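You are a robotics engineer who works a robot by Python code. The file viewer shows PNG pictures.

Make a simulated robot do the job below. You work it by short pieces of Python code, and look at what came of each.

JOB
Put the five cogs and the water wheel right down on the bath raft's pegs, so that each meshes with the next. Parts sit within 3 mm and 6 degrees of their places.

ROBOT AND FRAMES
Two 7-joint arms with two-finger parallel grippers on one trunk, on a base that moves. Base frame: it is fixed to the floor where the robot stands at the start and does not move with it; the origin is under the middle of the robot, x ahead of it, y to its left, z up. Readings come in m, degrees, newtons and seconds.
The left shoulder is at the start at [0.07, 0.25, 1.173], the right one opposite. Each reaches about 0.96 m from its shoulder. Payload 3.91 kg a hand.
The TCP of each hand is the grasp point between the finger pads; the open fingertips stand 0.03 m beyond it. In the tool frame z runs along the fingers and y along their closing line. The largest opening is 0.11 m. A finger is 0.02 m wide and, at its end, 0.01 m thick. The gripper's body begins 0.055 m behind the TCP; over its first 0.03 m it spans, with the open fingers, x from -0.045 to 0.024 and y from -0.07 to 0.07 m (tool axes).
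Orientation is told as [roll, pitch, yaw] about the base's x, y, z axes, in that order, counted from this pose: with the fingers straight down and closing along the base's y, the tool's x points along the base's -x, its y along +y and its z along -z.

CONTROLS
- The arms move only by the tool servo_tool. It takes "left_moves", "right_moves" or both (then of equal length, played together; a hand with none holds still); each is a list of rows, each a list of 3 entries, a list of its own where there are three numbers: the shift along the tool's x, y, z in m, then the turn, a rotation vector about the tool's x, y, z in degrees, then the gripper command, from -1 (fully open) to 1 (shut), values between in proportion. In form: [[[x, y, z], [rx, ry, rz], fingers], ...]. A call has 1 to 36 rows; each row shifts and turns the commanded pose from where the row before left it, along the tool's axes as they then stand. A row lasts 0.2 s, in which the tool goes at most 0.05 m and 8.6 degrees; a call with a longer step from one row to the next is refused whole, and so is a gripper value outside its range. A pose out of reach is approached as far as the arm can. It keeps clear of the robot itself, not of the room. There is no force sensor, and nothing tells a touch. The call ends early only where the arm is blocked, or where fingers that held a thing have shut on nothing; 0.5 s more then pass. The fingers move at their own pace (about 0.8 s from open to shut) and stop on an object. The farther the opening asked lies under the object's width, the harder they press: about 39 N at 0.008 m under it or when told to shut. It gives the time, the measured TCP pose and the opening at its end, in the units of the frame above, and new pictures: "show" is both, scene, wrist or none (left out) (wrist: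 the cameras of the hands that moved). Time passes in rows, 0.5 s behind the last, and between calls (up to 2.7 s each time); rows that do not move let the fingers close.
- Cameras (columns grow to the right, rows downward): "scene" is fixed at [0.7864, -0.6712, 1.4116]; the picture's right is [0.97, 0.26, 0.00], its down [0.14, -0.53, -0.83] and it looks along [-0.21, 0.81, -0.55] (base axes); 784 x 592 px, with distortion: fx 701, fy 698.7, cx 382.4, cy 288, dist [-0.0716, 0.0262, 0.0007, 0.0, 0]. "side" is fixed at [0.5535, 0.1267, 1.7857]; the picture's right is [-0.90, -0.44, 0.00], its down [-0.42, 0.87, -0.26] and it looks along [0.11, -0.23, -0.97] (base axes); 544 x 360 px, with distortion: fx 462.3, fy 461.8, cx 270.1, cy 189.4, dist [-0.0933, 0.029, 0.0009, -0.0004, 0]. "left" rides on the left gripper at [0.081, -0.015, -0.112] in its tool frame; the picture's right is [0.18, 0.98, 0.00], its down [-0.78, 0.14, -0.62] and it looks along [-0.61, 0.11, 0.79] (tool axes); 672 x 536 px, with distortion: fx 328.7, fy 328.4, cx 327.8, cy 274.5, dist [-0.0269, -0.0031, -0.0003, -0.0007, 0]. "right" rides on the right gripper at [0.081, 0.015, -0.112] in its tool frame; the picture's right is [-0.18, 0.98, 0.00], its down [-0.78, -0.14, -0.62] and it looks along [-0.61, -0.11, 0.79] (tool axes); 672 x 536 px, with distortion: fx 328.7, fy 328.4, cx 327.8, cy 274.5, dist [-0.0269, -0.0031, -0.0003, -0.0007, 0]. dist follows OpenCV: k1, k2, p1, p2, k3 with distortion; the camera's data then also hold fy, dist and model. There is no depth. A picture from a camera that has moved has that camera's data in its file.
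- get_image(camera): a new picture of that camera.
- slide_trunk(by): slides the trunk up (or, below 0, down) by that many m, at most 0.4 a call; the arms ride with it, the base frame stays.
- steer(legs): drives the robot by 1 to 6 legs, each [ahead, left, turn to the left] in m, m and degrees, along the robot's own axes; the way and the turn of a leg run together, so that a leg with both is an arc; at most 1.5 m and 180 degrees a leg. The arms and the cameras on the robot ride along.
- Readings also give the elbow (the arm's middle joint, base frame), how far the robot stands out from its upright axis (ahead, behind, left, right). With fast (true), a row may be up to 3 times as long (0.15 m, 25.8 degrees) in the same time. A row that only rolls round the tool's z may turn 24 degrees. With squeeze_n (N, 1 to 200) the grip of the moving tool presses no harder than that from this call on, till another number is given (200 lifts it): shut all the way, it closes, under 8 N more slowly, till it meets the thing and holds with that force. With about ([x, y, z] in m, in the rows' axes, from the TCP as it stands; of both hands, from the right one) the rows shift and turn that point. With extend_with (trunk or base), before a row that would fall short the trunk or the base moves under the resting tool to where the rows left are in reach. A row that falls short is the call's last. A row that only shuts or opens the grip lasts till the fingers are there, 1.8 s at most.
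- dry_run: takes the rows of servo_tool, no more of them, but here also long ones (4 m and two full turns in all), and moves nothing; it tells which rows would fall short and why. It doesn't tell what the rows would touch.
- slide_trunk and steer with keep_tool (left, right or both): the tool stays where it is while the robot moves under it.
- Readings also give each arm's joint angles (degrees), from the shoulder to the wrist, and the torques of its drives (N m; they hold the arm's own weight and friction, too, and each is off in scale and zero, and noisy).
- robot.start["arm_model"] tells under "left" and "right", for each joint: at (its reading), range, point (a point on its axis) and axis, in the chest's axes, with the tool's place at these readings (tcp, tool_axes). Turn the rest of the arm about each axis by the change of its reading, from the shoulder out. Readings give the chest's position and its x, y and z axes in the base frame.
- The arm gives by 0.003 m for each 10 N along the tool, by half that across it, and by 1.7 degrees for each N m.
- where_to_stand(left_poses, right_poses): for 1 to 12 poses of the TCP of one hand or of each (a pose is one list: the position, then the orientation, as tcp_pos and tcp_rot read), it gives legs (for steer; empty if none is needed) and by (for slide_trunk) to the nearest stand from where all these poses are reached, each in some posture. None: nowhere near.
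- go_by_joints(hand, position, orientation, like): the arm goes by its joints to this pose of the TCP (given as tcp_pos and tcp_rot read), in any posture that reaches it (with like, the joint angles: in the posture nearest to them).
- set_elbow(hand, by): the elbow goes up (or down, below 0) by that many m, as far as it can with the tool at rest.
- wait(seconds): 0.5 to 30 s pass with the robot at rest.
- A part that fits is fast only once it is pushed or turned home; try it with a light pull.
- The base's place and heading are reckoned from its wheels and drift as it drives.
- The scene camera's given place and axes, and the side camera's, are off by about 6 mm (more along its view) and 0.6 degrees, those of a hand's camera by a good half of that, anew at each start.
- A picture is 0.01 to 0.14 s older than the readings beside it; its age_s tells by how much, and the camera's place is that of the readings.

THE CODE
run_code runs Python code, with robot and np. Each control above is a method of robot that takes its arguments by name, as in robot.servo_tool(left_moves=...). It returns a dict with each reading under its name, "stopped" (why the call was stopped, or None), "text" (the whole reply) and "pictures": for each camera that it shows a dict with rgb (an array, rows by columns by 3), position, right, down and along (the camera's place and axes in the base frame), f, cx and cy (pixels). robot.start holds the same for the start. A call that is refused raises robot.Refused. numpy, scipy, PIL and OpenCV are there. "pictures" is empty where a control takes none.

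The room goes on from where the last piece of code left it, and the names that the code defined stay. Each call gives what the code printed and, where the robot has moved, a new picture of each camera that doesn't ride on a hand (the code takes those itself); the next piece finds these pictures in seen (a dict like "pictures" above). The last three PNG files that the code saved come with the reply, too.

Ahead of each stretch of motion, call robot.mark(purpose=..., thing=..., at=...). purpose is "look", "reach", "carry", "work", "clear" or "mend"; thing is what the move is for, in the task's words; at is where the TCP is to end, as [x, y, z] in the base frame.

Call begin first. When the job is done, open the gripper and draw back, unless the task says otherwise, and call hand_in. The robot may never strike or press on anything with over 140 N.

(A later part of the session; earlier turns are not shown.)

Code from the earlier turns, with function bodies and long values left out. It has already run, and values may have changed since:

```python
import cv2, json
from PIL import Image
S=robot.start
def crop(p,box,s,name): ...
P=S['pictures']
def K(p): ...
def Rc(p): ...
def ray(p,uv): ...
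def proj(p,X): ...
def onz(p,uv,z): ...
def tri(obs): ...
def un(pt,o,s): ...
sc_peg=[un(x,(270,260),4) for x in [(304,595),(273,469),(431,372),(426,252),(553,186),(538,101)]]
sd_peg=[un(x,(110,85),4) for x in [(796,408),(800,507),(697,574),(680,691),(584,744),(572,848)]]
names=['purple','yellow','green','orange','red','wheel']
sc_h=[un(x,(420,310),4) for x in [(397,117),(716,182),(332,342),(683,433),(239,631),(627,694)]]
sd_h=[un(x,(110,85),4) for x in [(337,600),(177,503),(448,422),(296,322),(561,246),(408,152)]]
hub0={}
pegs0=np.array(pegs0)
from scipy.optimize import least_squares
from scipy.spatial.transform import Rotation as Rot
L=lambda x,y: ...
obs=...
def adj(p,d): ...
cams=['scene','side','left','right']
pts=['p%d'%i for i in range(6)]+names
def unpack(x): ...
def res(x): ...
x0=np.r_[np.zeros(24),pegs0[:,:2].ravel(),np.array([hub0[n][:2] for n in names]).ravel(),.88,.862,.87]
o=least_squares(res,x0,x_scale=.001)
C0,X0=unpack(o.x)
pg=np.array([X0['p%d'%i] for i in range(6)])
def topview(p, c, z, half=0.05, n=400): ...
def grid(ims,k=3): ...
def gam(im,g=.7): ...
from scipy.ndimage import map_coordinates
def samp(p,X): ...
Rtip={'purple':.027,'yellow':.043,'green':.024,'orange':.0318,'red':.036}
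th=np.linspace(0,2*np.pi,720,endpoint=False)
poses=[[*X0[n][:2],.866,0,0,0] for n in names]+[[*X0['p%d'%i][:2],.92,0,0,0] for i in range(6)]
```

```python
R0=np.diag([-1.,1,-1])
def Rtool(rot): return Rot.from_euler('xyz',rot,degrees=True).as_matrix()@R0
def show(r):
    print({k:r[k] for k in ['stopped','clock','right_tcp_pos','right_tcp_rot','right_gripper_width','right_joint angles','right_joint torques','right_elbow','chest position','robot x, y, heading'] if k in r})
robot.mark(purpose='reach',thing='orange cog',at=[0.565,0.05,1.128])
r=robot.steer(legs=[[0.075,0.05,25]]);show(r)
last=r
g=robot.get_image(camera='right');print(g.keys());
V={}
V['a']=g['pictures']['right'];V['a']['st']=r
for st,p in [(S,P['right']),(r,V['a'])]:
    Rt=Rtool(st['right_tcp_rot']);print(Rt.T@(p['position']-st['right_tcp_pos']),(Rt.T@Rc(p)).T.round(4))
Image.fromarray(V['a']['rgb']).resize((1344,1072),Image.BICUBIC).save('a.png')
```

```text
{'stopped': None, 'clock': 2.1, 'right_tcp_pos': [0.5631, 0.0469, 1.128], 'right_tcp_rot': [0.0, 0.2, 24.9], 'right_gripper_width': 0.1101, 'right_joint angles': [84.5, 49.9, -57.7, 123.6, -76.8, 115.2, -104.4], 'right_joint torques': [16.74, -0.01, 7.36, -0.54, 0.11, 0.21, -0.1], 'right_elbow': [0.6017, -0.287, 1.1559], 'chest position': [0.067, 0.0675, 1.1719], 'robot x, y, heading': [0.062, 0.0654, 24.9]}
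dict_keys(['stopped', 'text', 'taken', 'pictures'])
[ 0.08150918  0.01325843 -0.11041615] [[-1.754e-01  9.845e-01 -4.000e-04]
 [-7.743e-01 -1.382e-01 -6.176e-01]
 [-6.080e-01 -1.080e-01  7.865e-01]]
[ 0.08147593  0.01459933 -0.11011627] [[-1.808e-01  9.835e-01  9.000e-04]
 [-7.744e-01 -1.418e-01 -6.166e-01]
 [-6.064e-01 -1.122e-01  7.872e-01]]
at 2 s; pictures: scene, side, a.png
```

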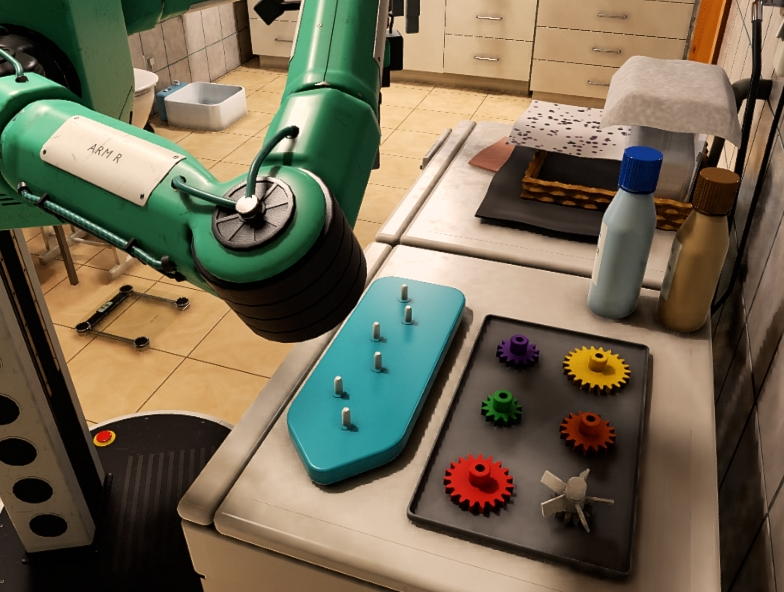

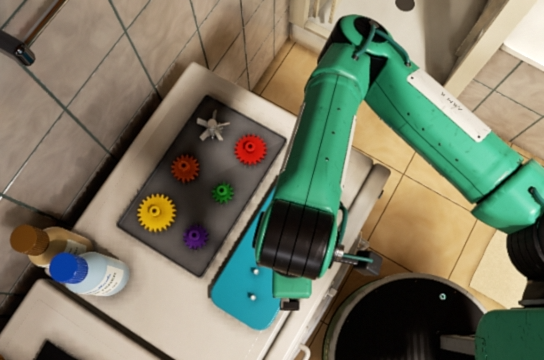

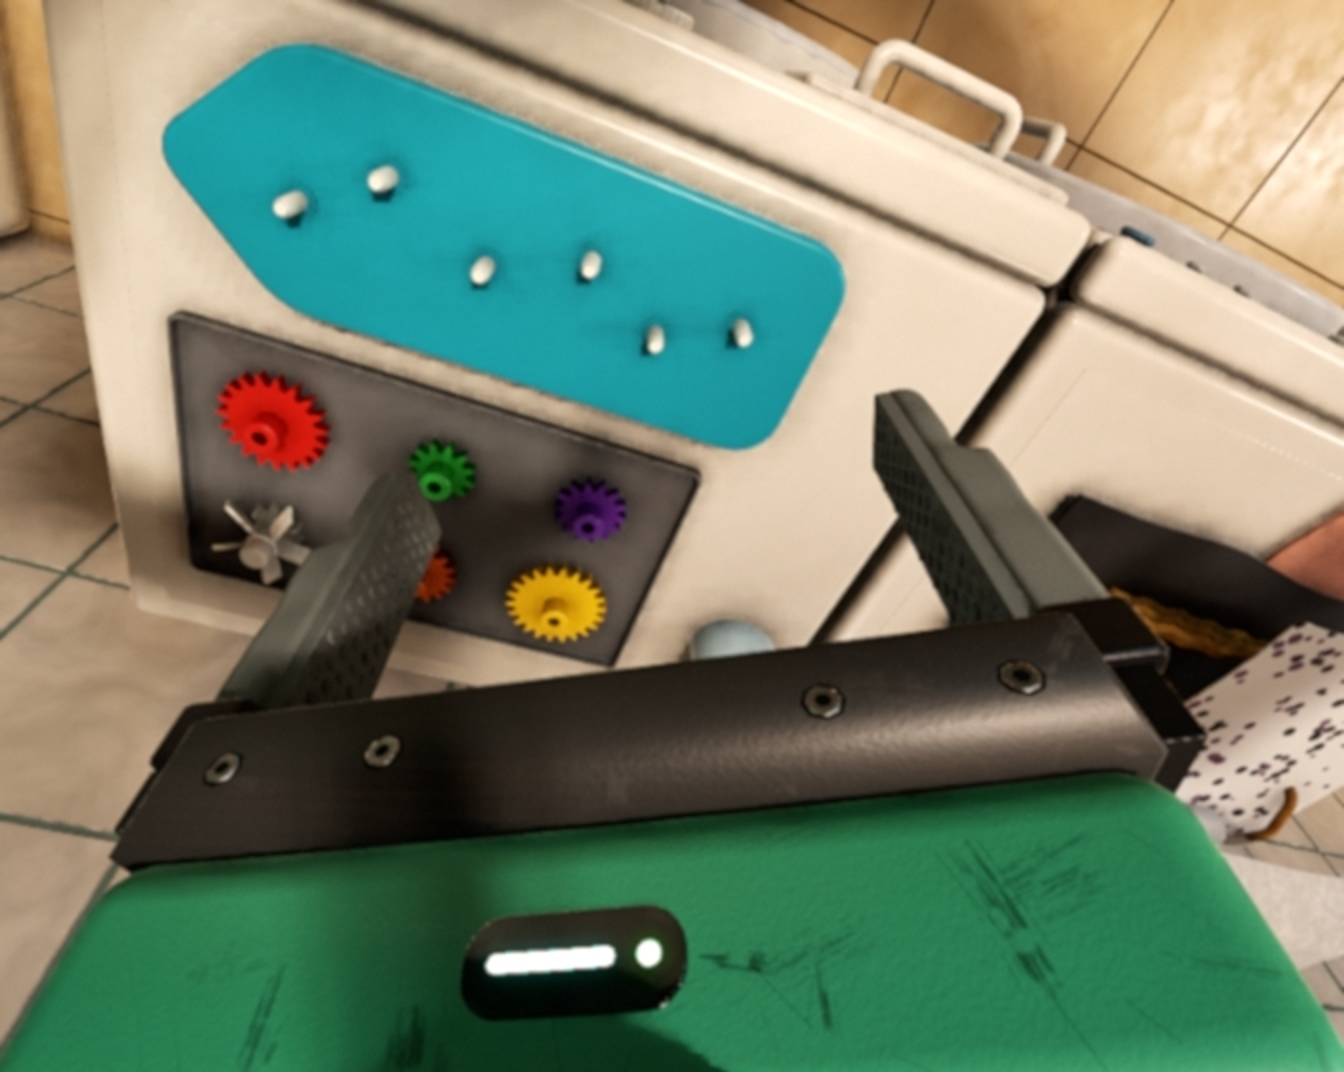

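```python
from scipy.interpolate import CubicSpline
from scipy.spatial.transform import Slerp
def gcmd(w): return float(np.clip(1-2*w/0.11,-1,1))
CMD={'p':np.array(last['right_tcp_pos']),'R':Rtool(last['right_tcp_rot']),'g':-1.}
def bez(ctrl,n=400):
    t=np.linspace(0,1,n)[:,None,None];c=np.repeat(np.array(ctrl,float)[None],n,0)
    while c.shape[1]>1: c=c[:,:-1]*(1-t)+c[:,1:]*t
    return c[:,0]
def plan(to,yaw,g=None,via=(),step=.04,n=None,rp=(0,0)):
    p0,Ra,g0=CMD['p'],CMD['R'],CMD['g'];g=g0 if g is None else g
    Rb=Rtool([rp[0],rp[1],yaw]);path=bez([p0,*via,to]);s=np.r_[0,np.cumsum(np.linalg.norm(np.diff(path,axis=0),axis=1))]+np.arange(400)*1e-12
    rv=Rot.from_matrix(Ra.T@Rb).as_rotvec()
    if n is None: n=int(max(2,np.ceil(1.5*s[-1]/step),np.ceil(1.5*np.degrees(np.linalg.norm(rv))/7)))
    t=np.arange(1,n+1)/n;u=3*t**2-2*t**3
    rows=[];p,R=p0,Ra
    for k in range(n):
        q=np.array([np.interp(u[k]*s[-1],s,path[:,j]) for j in range(3)]);Q=Ra@Rot.from_rotvec(rv*u[k]).as_matrix()
        rows.append([(R.T@(q-p)).tolist(),np.degrees(Rot.from_matrix(R.T@Q).as_rotvec()).tolist(),float(g0+(g-g0)*t[k])]);p,R=q,Q
    return rows,{'p':p,'R':R,'g':g}
def run(pl,key=None,**kw):
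    global last
    rows,end=pl
    r=robot.servo_tool(right_moves=rows,show='both',**kw);last=r;show(r);CMD.update(end)
    print('cmd',CMD['p'].round(4),'err mm',((np.array(r['right_tcp_pos'])-CMD['p'])*1e3).round(1))
    if key:
        V[key]=r['pictures']['right'];V[key]['st']={k:v for k,v in r.items() if k!='pictures'};V[key]['cmd']=dict(CMD)
        V[key]['scene']=r['pictures'].get('scene');V[key]['side']=r['pictures'].get('side')
    return r
def big(p,f='a.png',g=1): Image.fromarray(gam(p['rgb'],g)).resize((1344,1072),Image.BICUBIC).save(f)
g2=robot.get_image(camera='right')['pictures']['right'];print(g2['position'],V['a']['position'])
print(robot.dry_run(right_moves=plan([.857,-.07,.866],0)[0])['text'])
print(robot.dry_run(right_moves=plan([.864,.045,.866],0)[0])['text'])
robot.mark(purpose='reach',thing='orange cog',at=[0.857,-0.07,0.866])
r=run(plan([.625,-.01,.99],0,gcmd(.06)),'b');print(r['pictures'].keys());big(V['b'])
```

```text
[0.4834 0.026  1.2384] [0.4834 0.026  1.2384]
every row is in reach
every row is in reach
{'stopped': None, 'clock': 4.6, 'right_tcp_pos': [0.6244, -0.0115, 0.9912], 'right_tcp_rot': [-0.1, -0.2, -0.2], 'right_gripper_width': 0.06, 'right_joint angles': [77.0, 64.3, -73.5, 122.4, -92.6, 96.8, -98.0], 'right_joint torques': [13.97, 2.33, 8.24, 0.42, -0.08, 0.17, -0.22], 'right_elbow': [0.551, -0.374, 1.1391], 'chest position': [0.0666, 0.0656, 1.1774], 'robot x, y, heading': [0.062, 0.0653, 24.8]}
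cmd [ 0.625 -0.01   0.99 ] err mm [-0.6 -1.5  1.2]
dict_keys(['scene', 'right'])
at 5 s; pictures: scene, side, a.png
```

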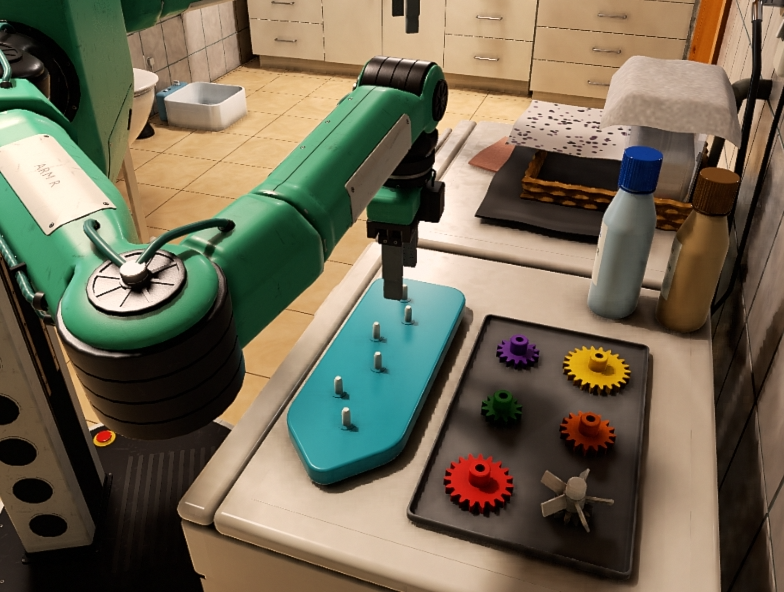

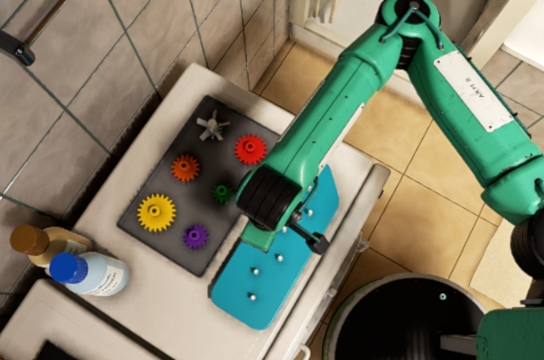

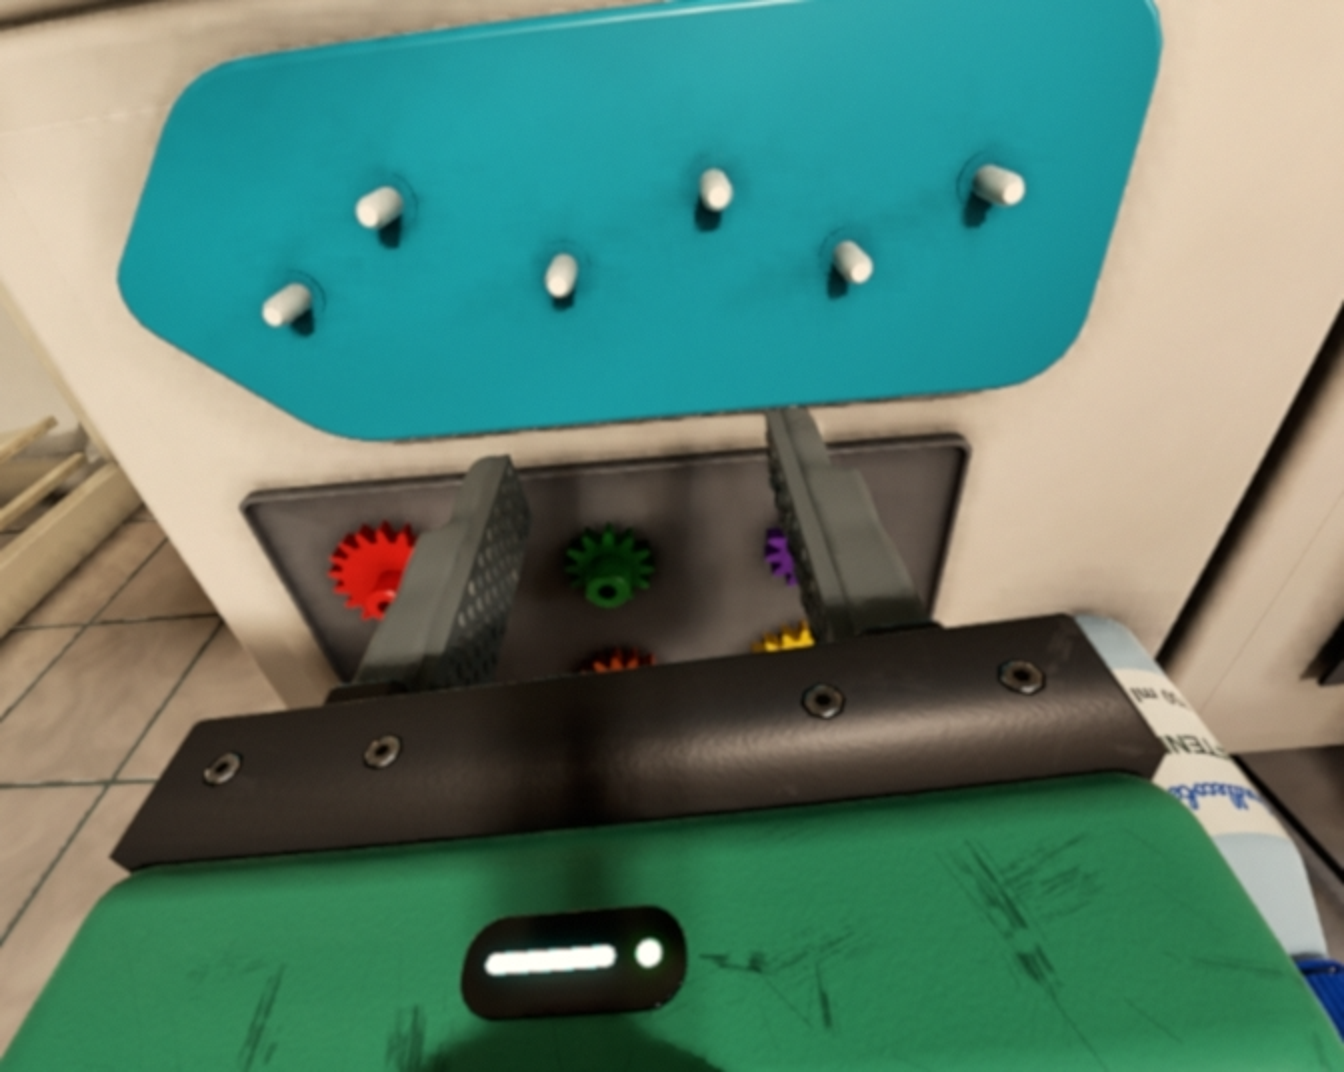

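```python
def tile(p,uv,h=16,s=12,marks=(),g=1):
    u,v=np.round(uv).astype(int);im=cv2.getRectSubPix(p['rgb'],(2*h+1,2*h+1),(float(u),float(v)))
    im=gam(cv2.resize(im,None,fx=s,fy=s,interpolation=cv2.INTER_CUBIC),g).copy()
    for m in marks:
        for q in np.array(m).reshape(-1,2):
            c=(q-[u-h,v-h]+.5)*s-.5;cv2.circle(im,(int(round(c[0]*16)),int(round(c[1]*16))),16,(255,0,255),-1,cv2.LINE_AA,4)
    return im
def circ(c,r,n=24):
    t=np.linspace(0,2*np.pi,n,endpoint=False);return np.array(c)+np.c_[r*np.cos(t),r*np.sin(t),0*t]
ob_b=[L(274,314),L(368,215),L(559,286),L(716,198),L(860,271),L(1012,192)]
ob_a=[L(281,211),L(375,186),L(478,279),L(588,274),L(655,346),L(744,339)]
T=[]
for k,ob in (('b',ob_b),('a',ob_a)):
  for i,u in enumerate(ob):
    X=onz(V[k],u,.8674);print(k,i,((X-X0['p%d'%i])*1e3).round(1))
    T.append(tile(V[k],u,marks=[proj(V[k],circ(X,.003,12))],g=1.6))
Image.fromarray(grid(T[:6])).save('a.png');Image.fromarray(grid(T[6:])).save('b.png')
for n,u in [('red',L(261,437)),('green',L(434,487)),('purple',L(588,528)),('yellow',L(553,621))]: print(n,((onz(V['a'],u,.8506)-X0[n])*1e3).round(1))
for n,u in [('green',L(607,592))]: print(n,((onz(V['b'],u,.8506)-X0[n])*1e3).round(1))
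```

```text
b 0 [ 0.1 -3.1 -0. ]
b 1 [ 0.9 -2.8 -0. ]
b 2 [ 2.3 -2.6 -0. ]
b 3 [ 2.7 -3.4 -0. ]
b 4 [ 2.9 -2.9 -0. ]
b 5 [ 3.4 -2.5 -0. ]
a 0 [ 2.7 -4.8 -0. ]
a 1 [ 3.7 -4.2 -0. ]
a 2 [ 4.7 -4.1 -0. ]
a 3 [ 5.2 -4.2 -0. ]
a 4 [ 4.  -4.2 -0. ]
a 5 [ 4. -4. -0.]
red [ 1.7 -6.4  0. ]
green [ 3.7 -6.1  0. ]
purple [ 5.  -5.2  0. ]
yellow [ 4.7 -7.5  0. ]
green [ 2.2 -4.5  0. ]
at 5 s; pictures: a.png, b.png
```

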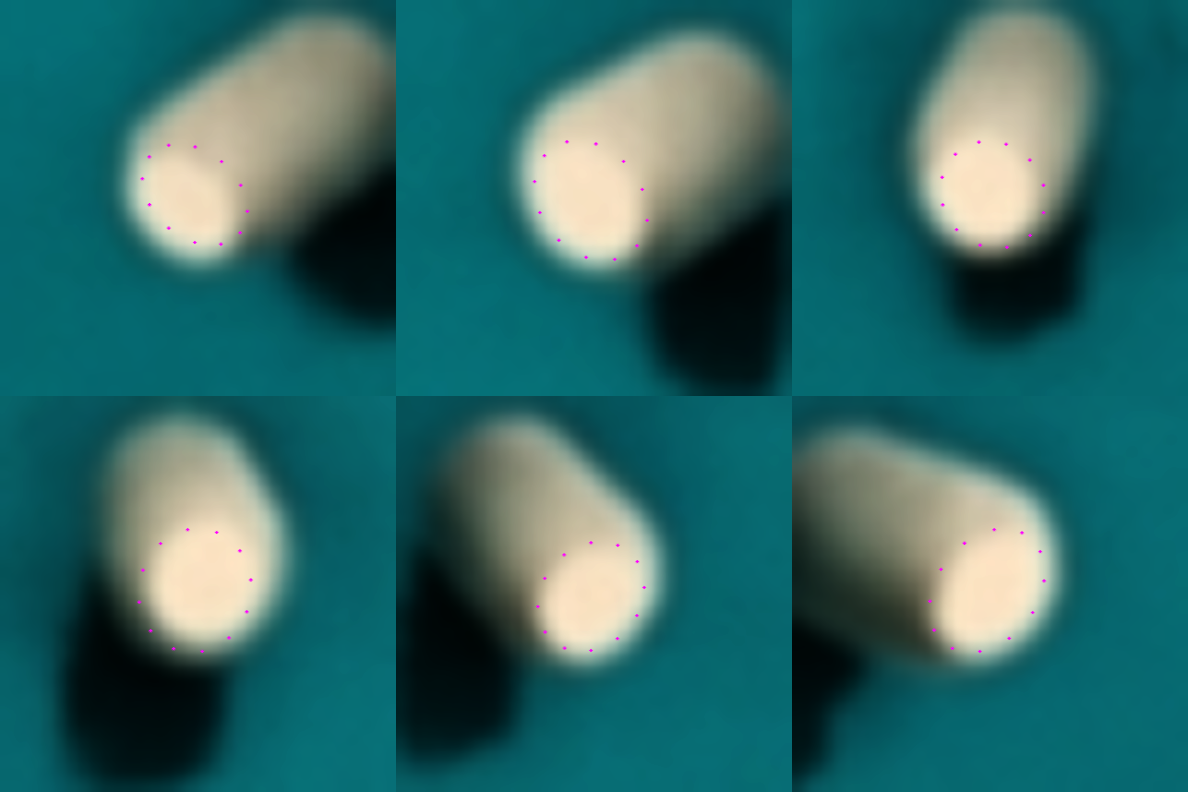

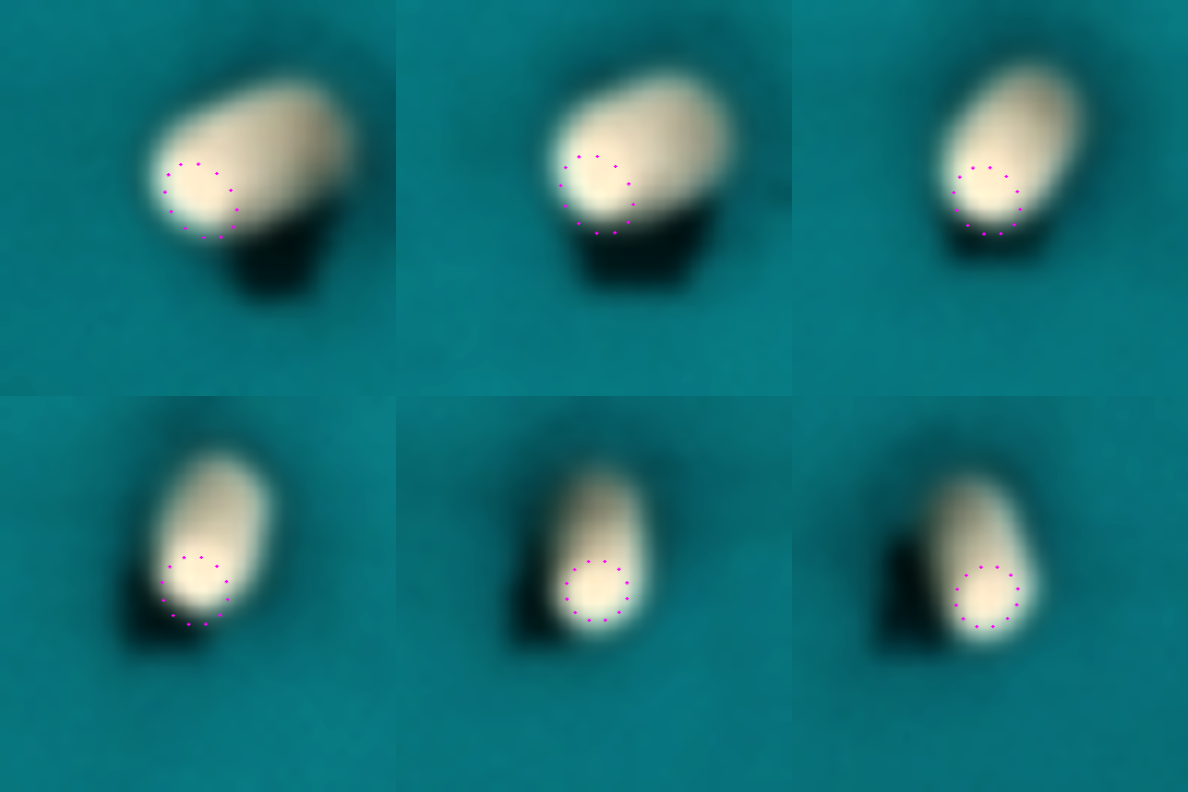

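```python
r=run(plan([.859,-.075,.90],0,gcmd(.046),via=[[.84,-.07,.97]]),'c');big(V['c'],g=.8)
```

```text
{'stopped': None, 'clock': 7.1, 'right_tcp_pos': [0.8584, -0.0776, 0.901], 'right_tcp_rot': [0.2, 0.3, -0.2], 'right_gripper_width': 0.0456, 'right_joint angles': [74.2, 55.4, -77.1, 75.9, -98.4, 87.5, -135.4], 'right_joint torques': [19.43, 2.42, 8.37, 2.19, -0.09, 0.22, -0.14], 'right_elbow': [0.5776, -0.3233, 1.1102], 'chest position': [0.0678, 0.0669, 1.1734], 'robot x, y, heading': [0.062, 0.0653, 24.8]}
cmd [ 0.859 -0.075  0.9  ] err mm [-0.6 -2.6  1. ]
at 7 s; pictures: scene, side, a.png
```

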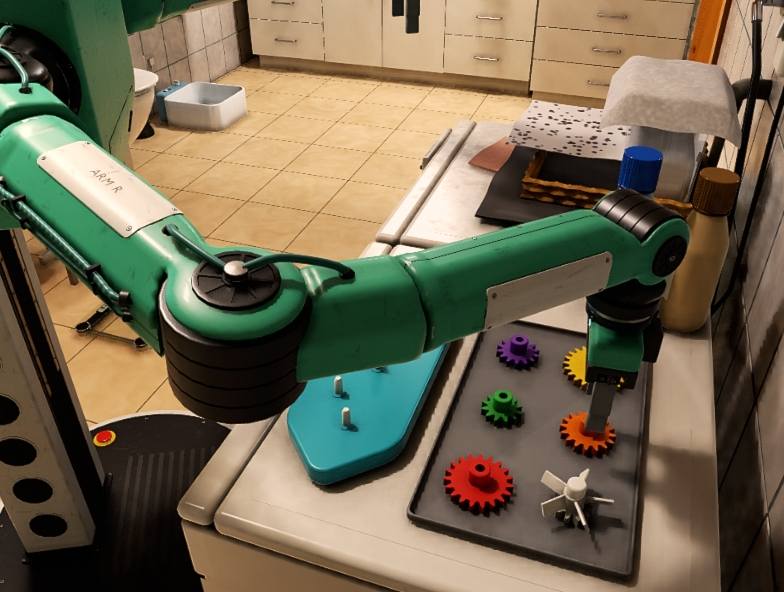

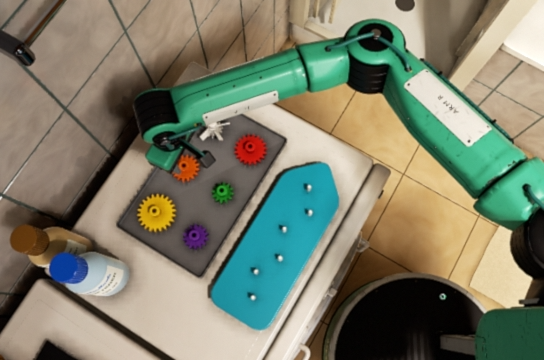

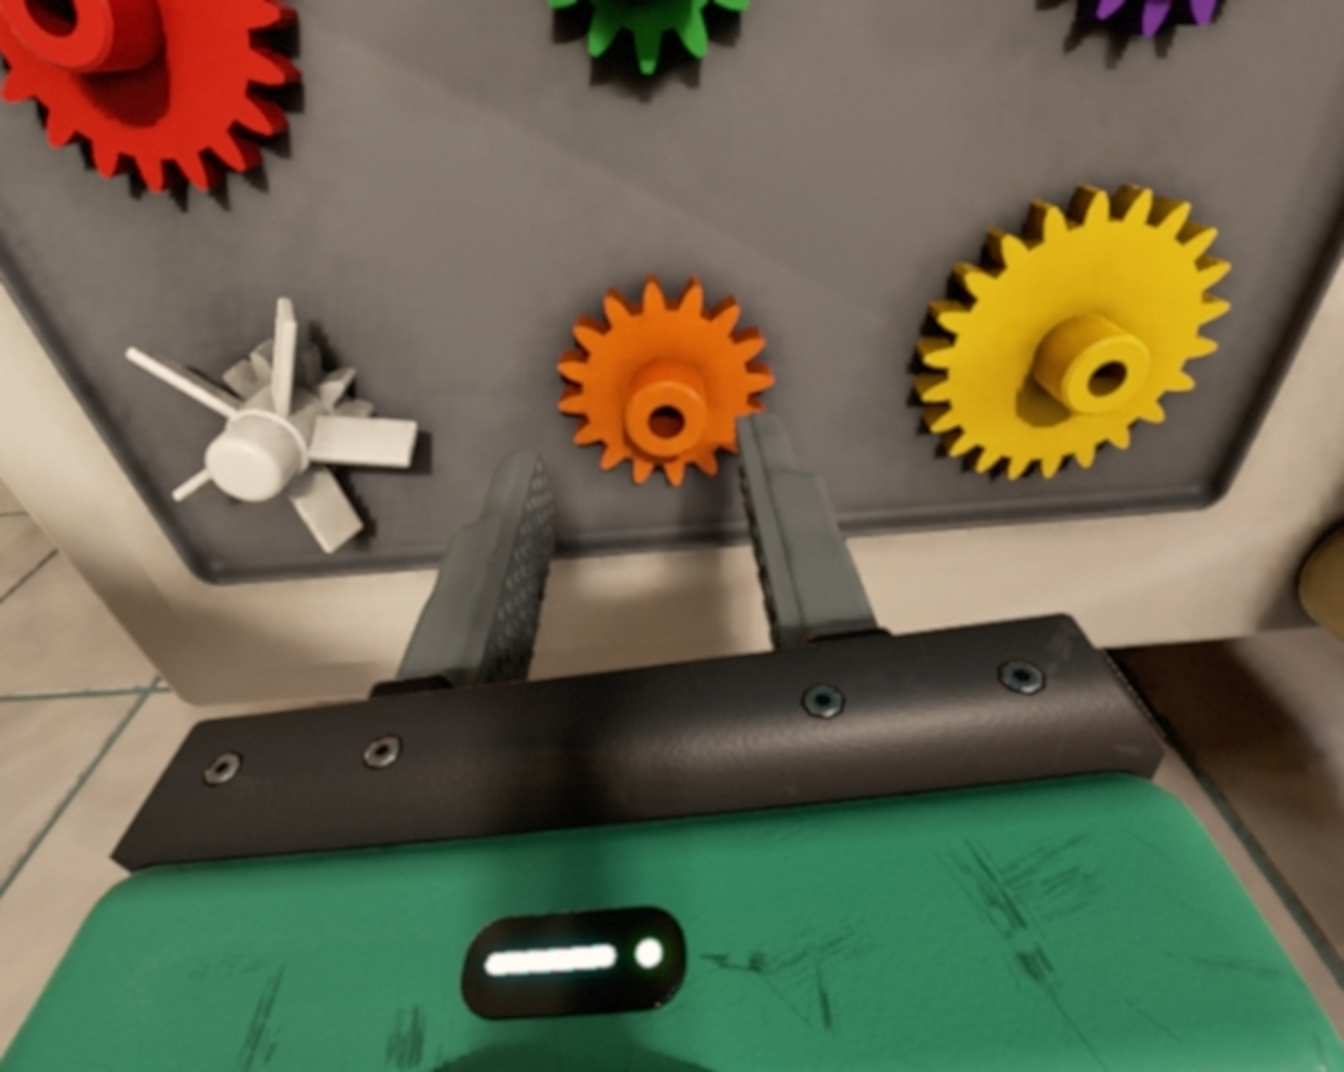

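```python
for n,u,z in [('orange',L(666,422),.8506),('yellow',L(1106,378),.8506),('wheel',L(243,470),.8634)]:
    X=onz(V['c'],u,z);print(n,X.round(4),((X-X0[n])*1e3).round(1))
Xo=onz(V['c'],L(666,422),.8506);Xy=onz(V['c'],L(1106,378),.8506);Xw=onz(V['c'],L(243,470),.8634)
Image.fromarray(np.hstack([topview(V['c'],Xo,.8326,.045,720),topview(V['c'],Xy,.8326,.045,720)])).save('a.png')
Image.fromarray(np.hstack([topview(V['c'],Xw,.8326,.045,720),topview(V['c'],Xw,.8486,.045,720)])).save('b.png')
p=V['c'];Rt=Rtool(last['right_tcp_rot']);t=np.array(last['right_tcp_pos']);w=last['right_gripper_width']/2
F=np.array([[x,s*y,z] for x in(-.01,.01) for s in(-1,1) for y in (w,w+.01) for z in(.03,)])
Image.fromarray(tile(p,(325,225),90,6,[proj(p,F@Rt.T+t)],g=.7)).save('c.png')
```

```text
orange [ 0.8597 -0.0755  0.8506] [ 2.9 -5.5  0. ]
yellow [0.8679 0.0407 0.8506] [ 4.  -4.6  0. ]
wheel [ 0.8463 -0.187   0.8634] [ 1.9 -7.2 -0. ]
at 7 s; pictures: a.png, b.png, c.png
```

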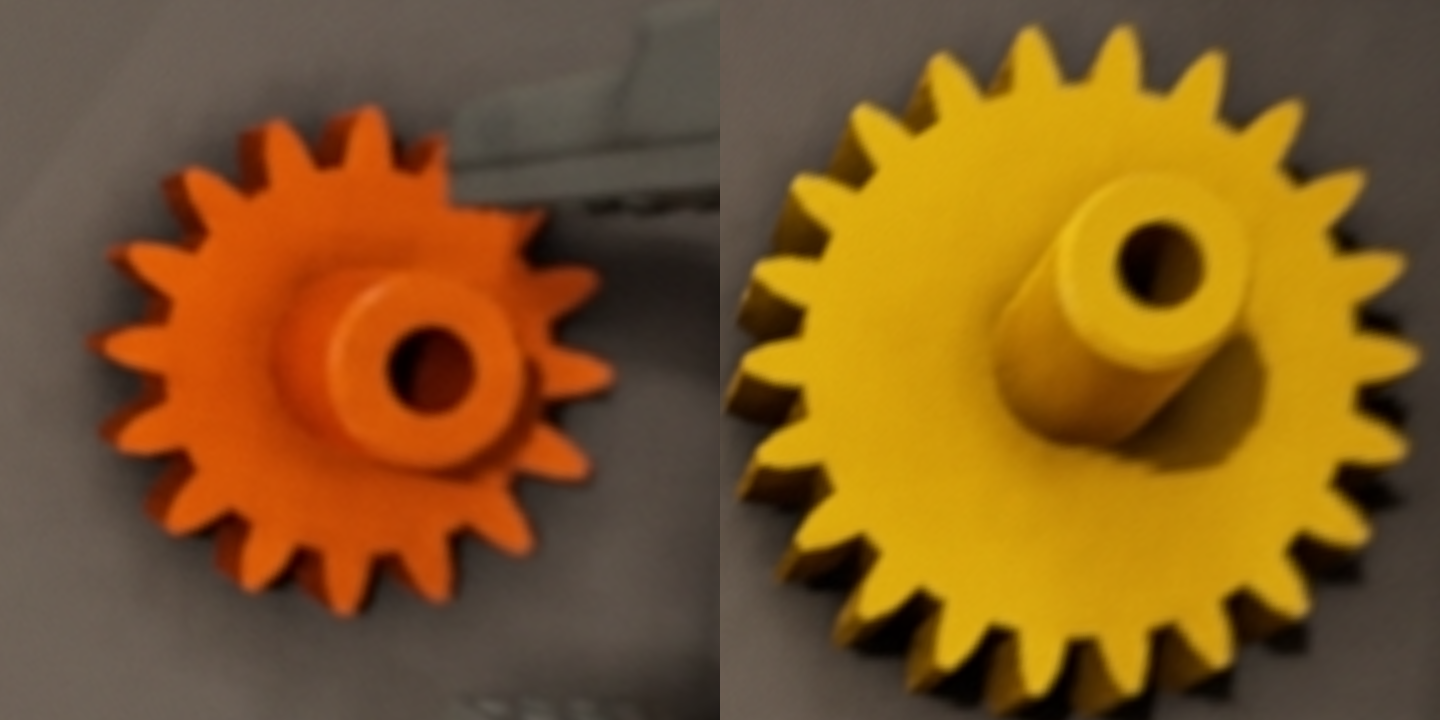

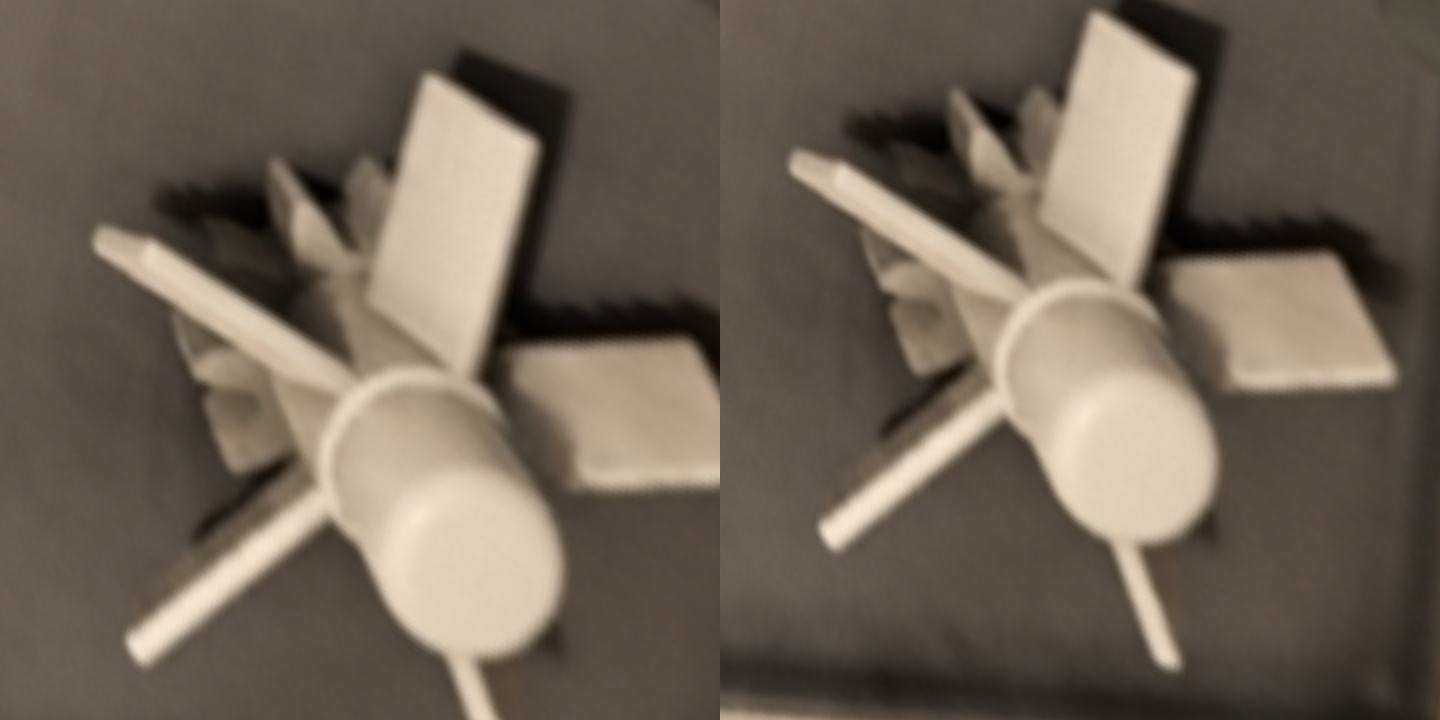

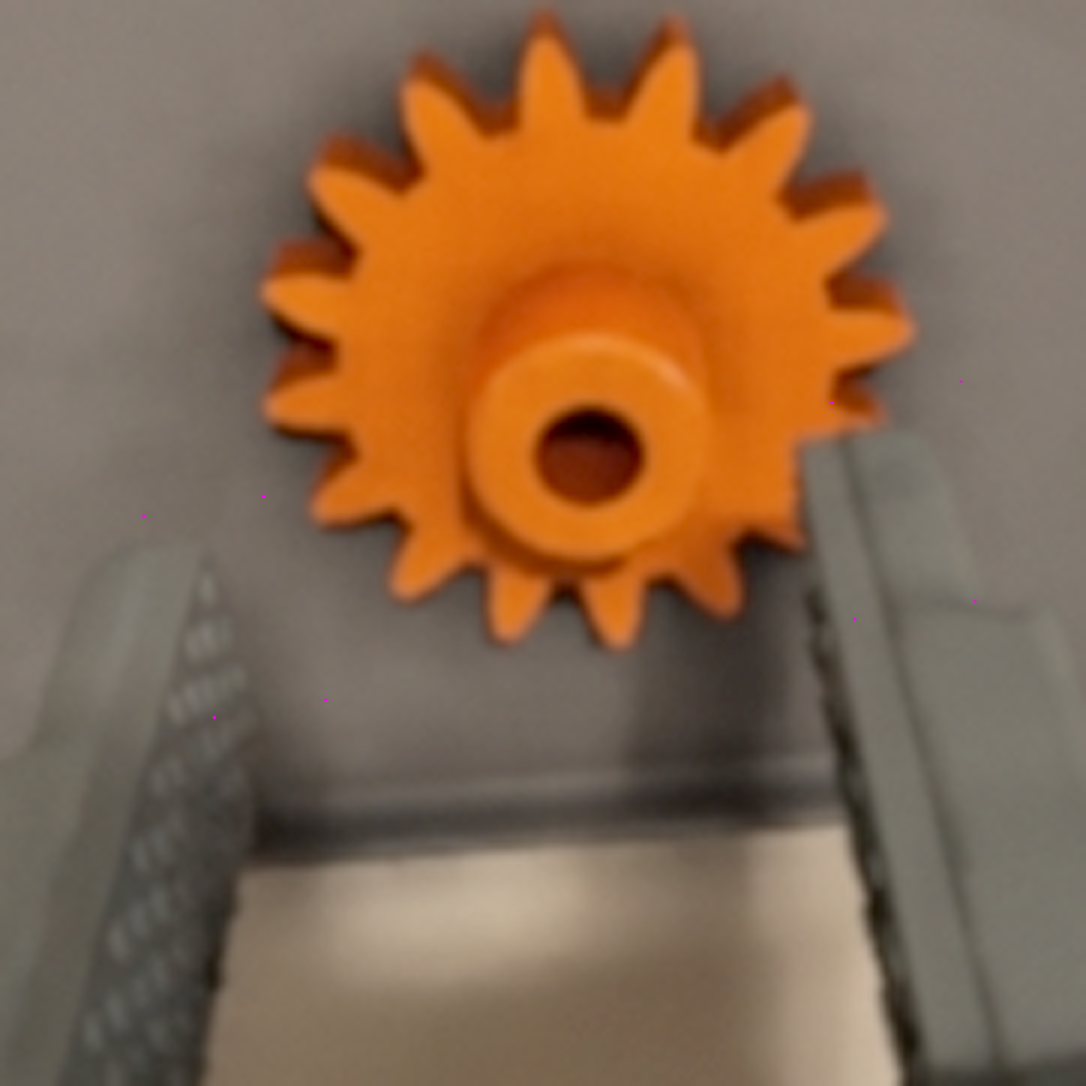

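```python
def toolpose(st): return np.array(st['right_tcp_pos']),Rtool(st['right_tcp_rot'])
T=[];cs={'a':[L(414,472),L(876,396)],'b':[L(509,455),L(766,410)],'c':[L(540,450),L(737,418)]}
for k in 'abc':
    for u in cs[k]: T.append(tile(V[k],u,20,9,[u],g=.8))
Image.fromarray(grid(T,2)).save('a.png')
T=[]
for p,st,dx in [(P['scene'],S,[0,0,0]),(V['b']['scene'],V['b']['st'],[0,0,0]),(V['c']['scene'],V['c']['st'],[0,0,0])]:
    q=dict(C0['scene']);q['rgb']=p['rgb'];t,Rt=toolpose(st);w=st['right_gripper_width']/2
    F=np.array([[x,s*y,z] for x in(-.01,.01) for s in(-1,1) for y in (w,w+.01) for z in(.03,)])@Rt.T+t
    uv=proj(q,F);h=70 if st is S else 35
    T.append(cv2.resize(tile(q,uv.mean(0),h,630//(2*h),[uv],g=.6),(640,640)));print(uv.mean(0).round())
Image.fromarray(grid(T,2)).save('b.png')
```

```text
[141. 253.]
[401. 279.]
[595. 410.]
at 7 s; pictures: a.png, b.png
```

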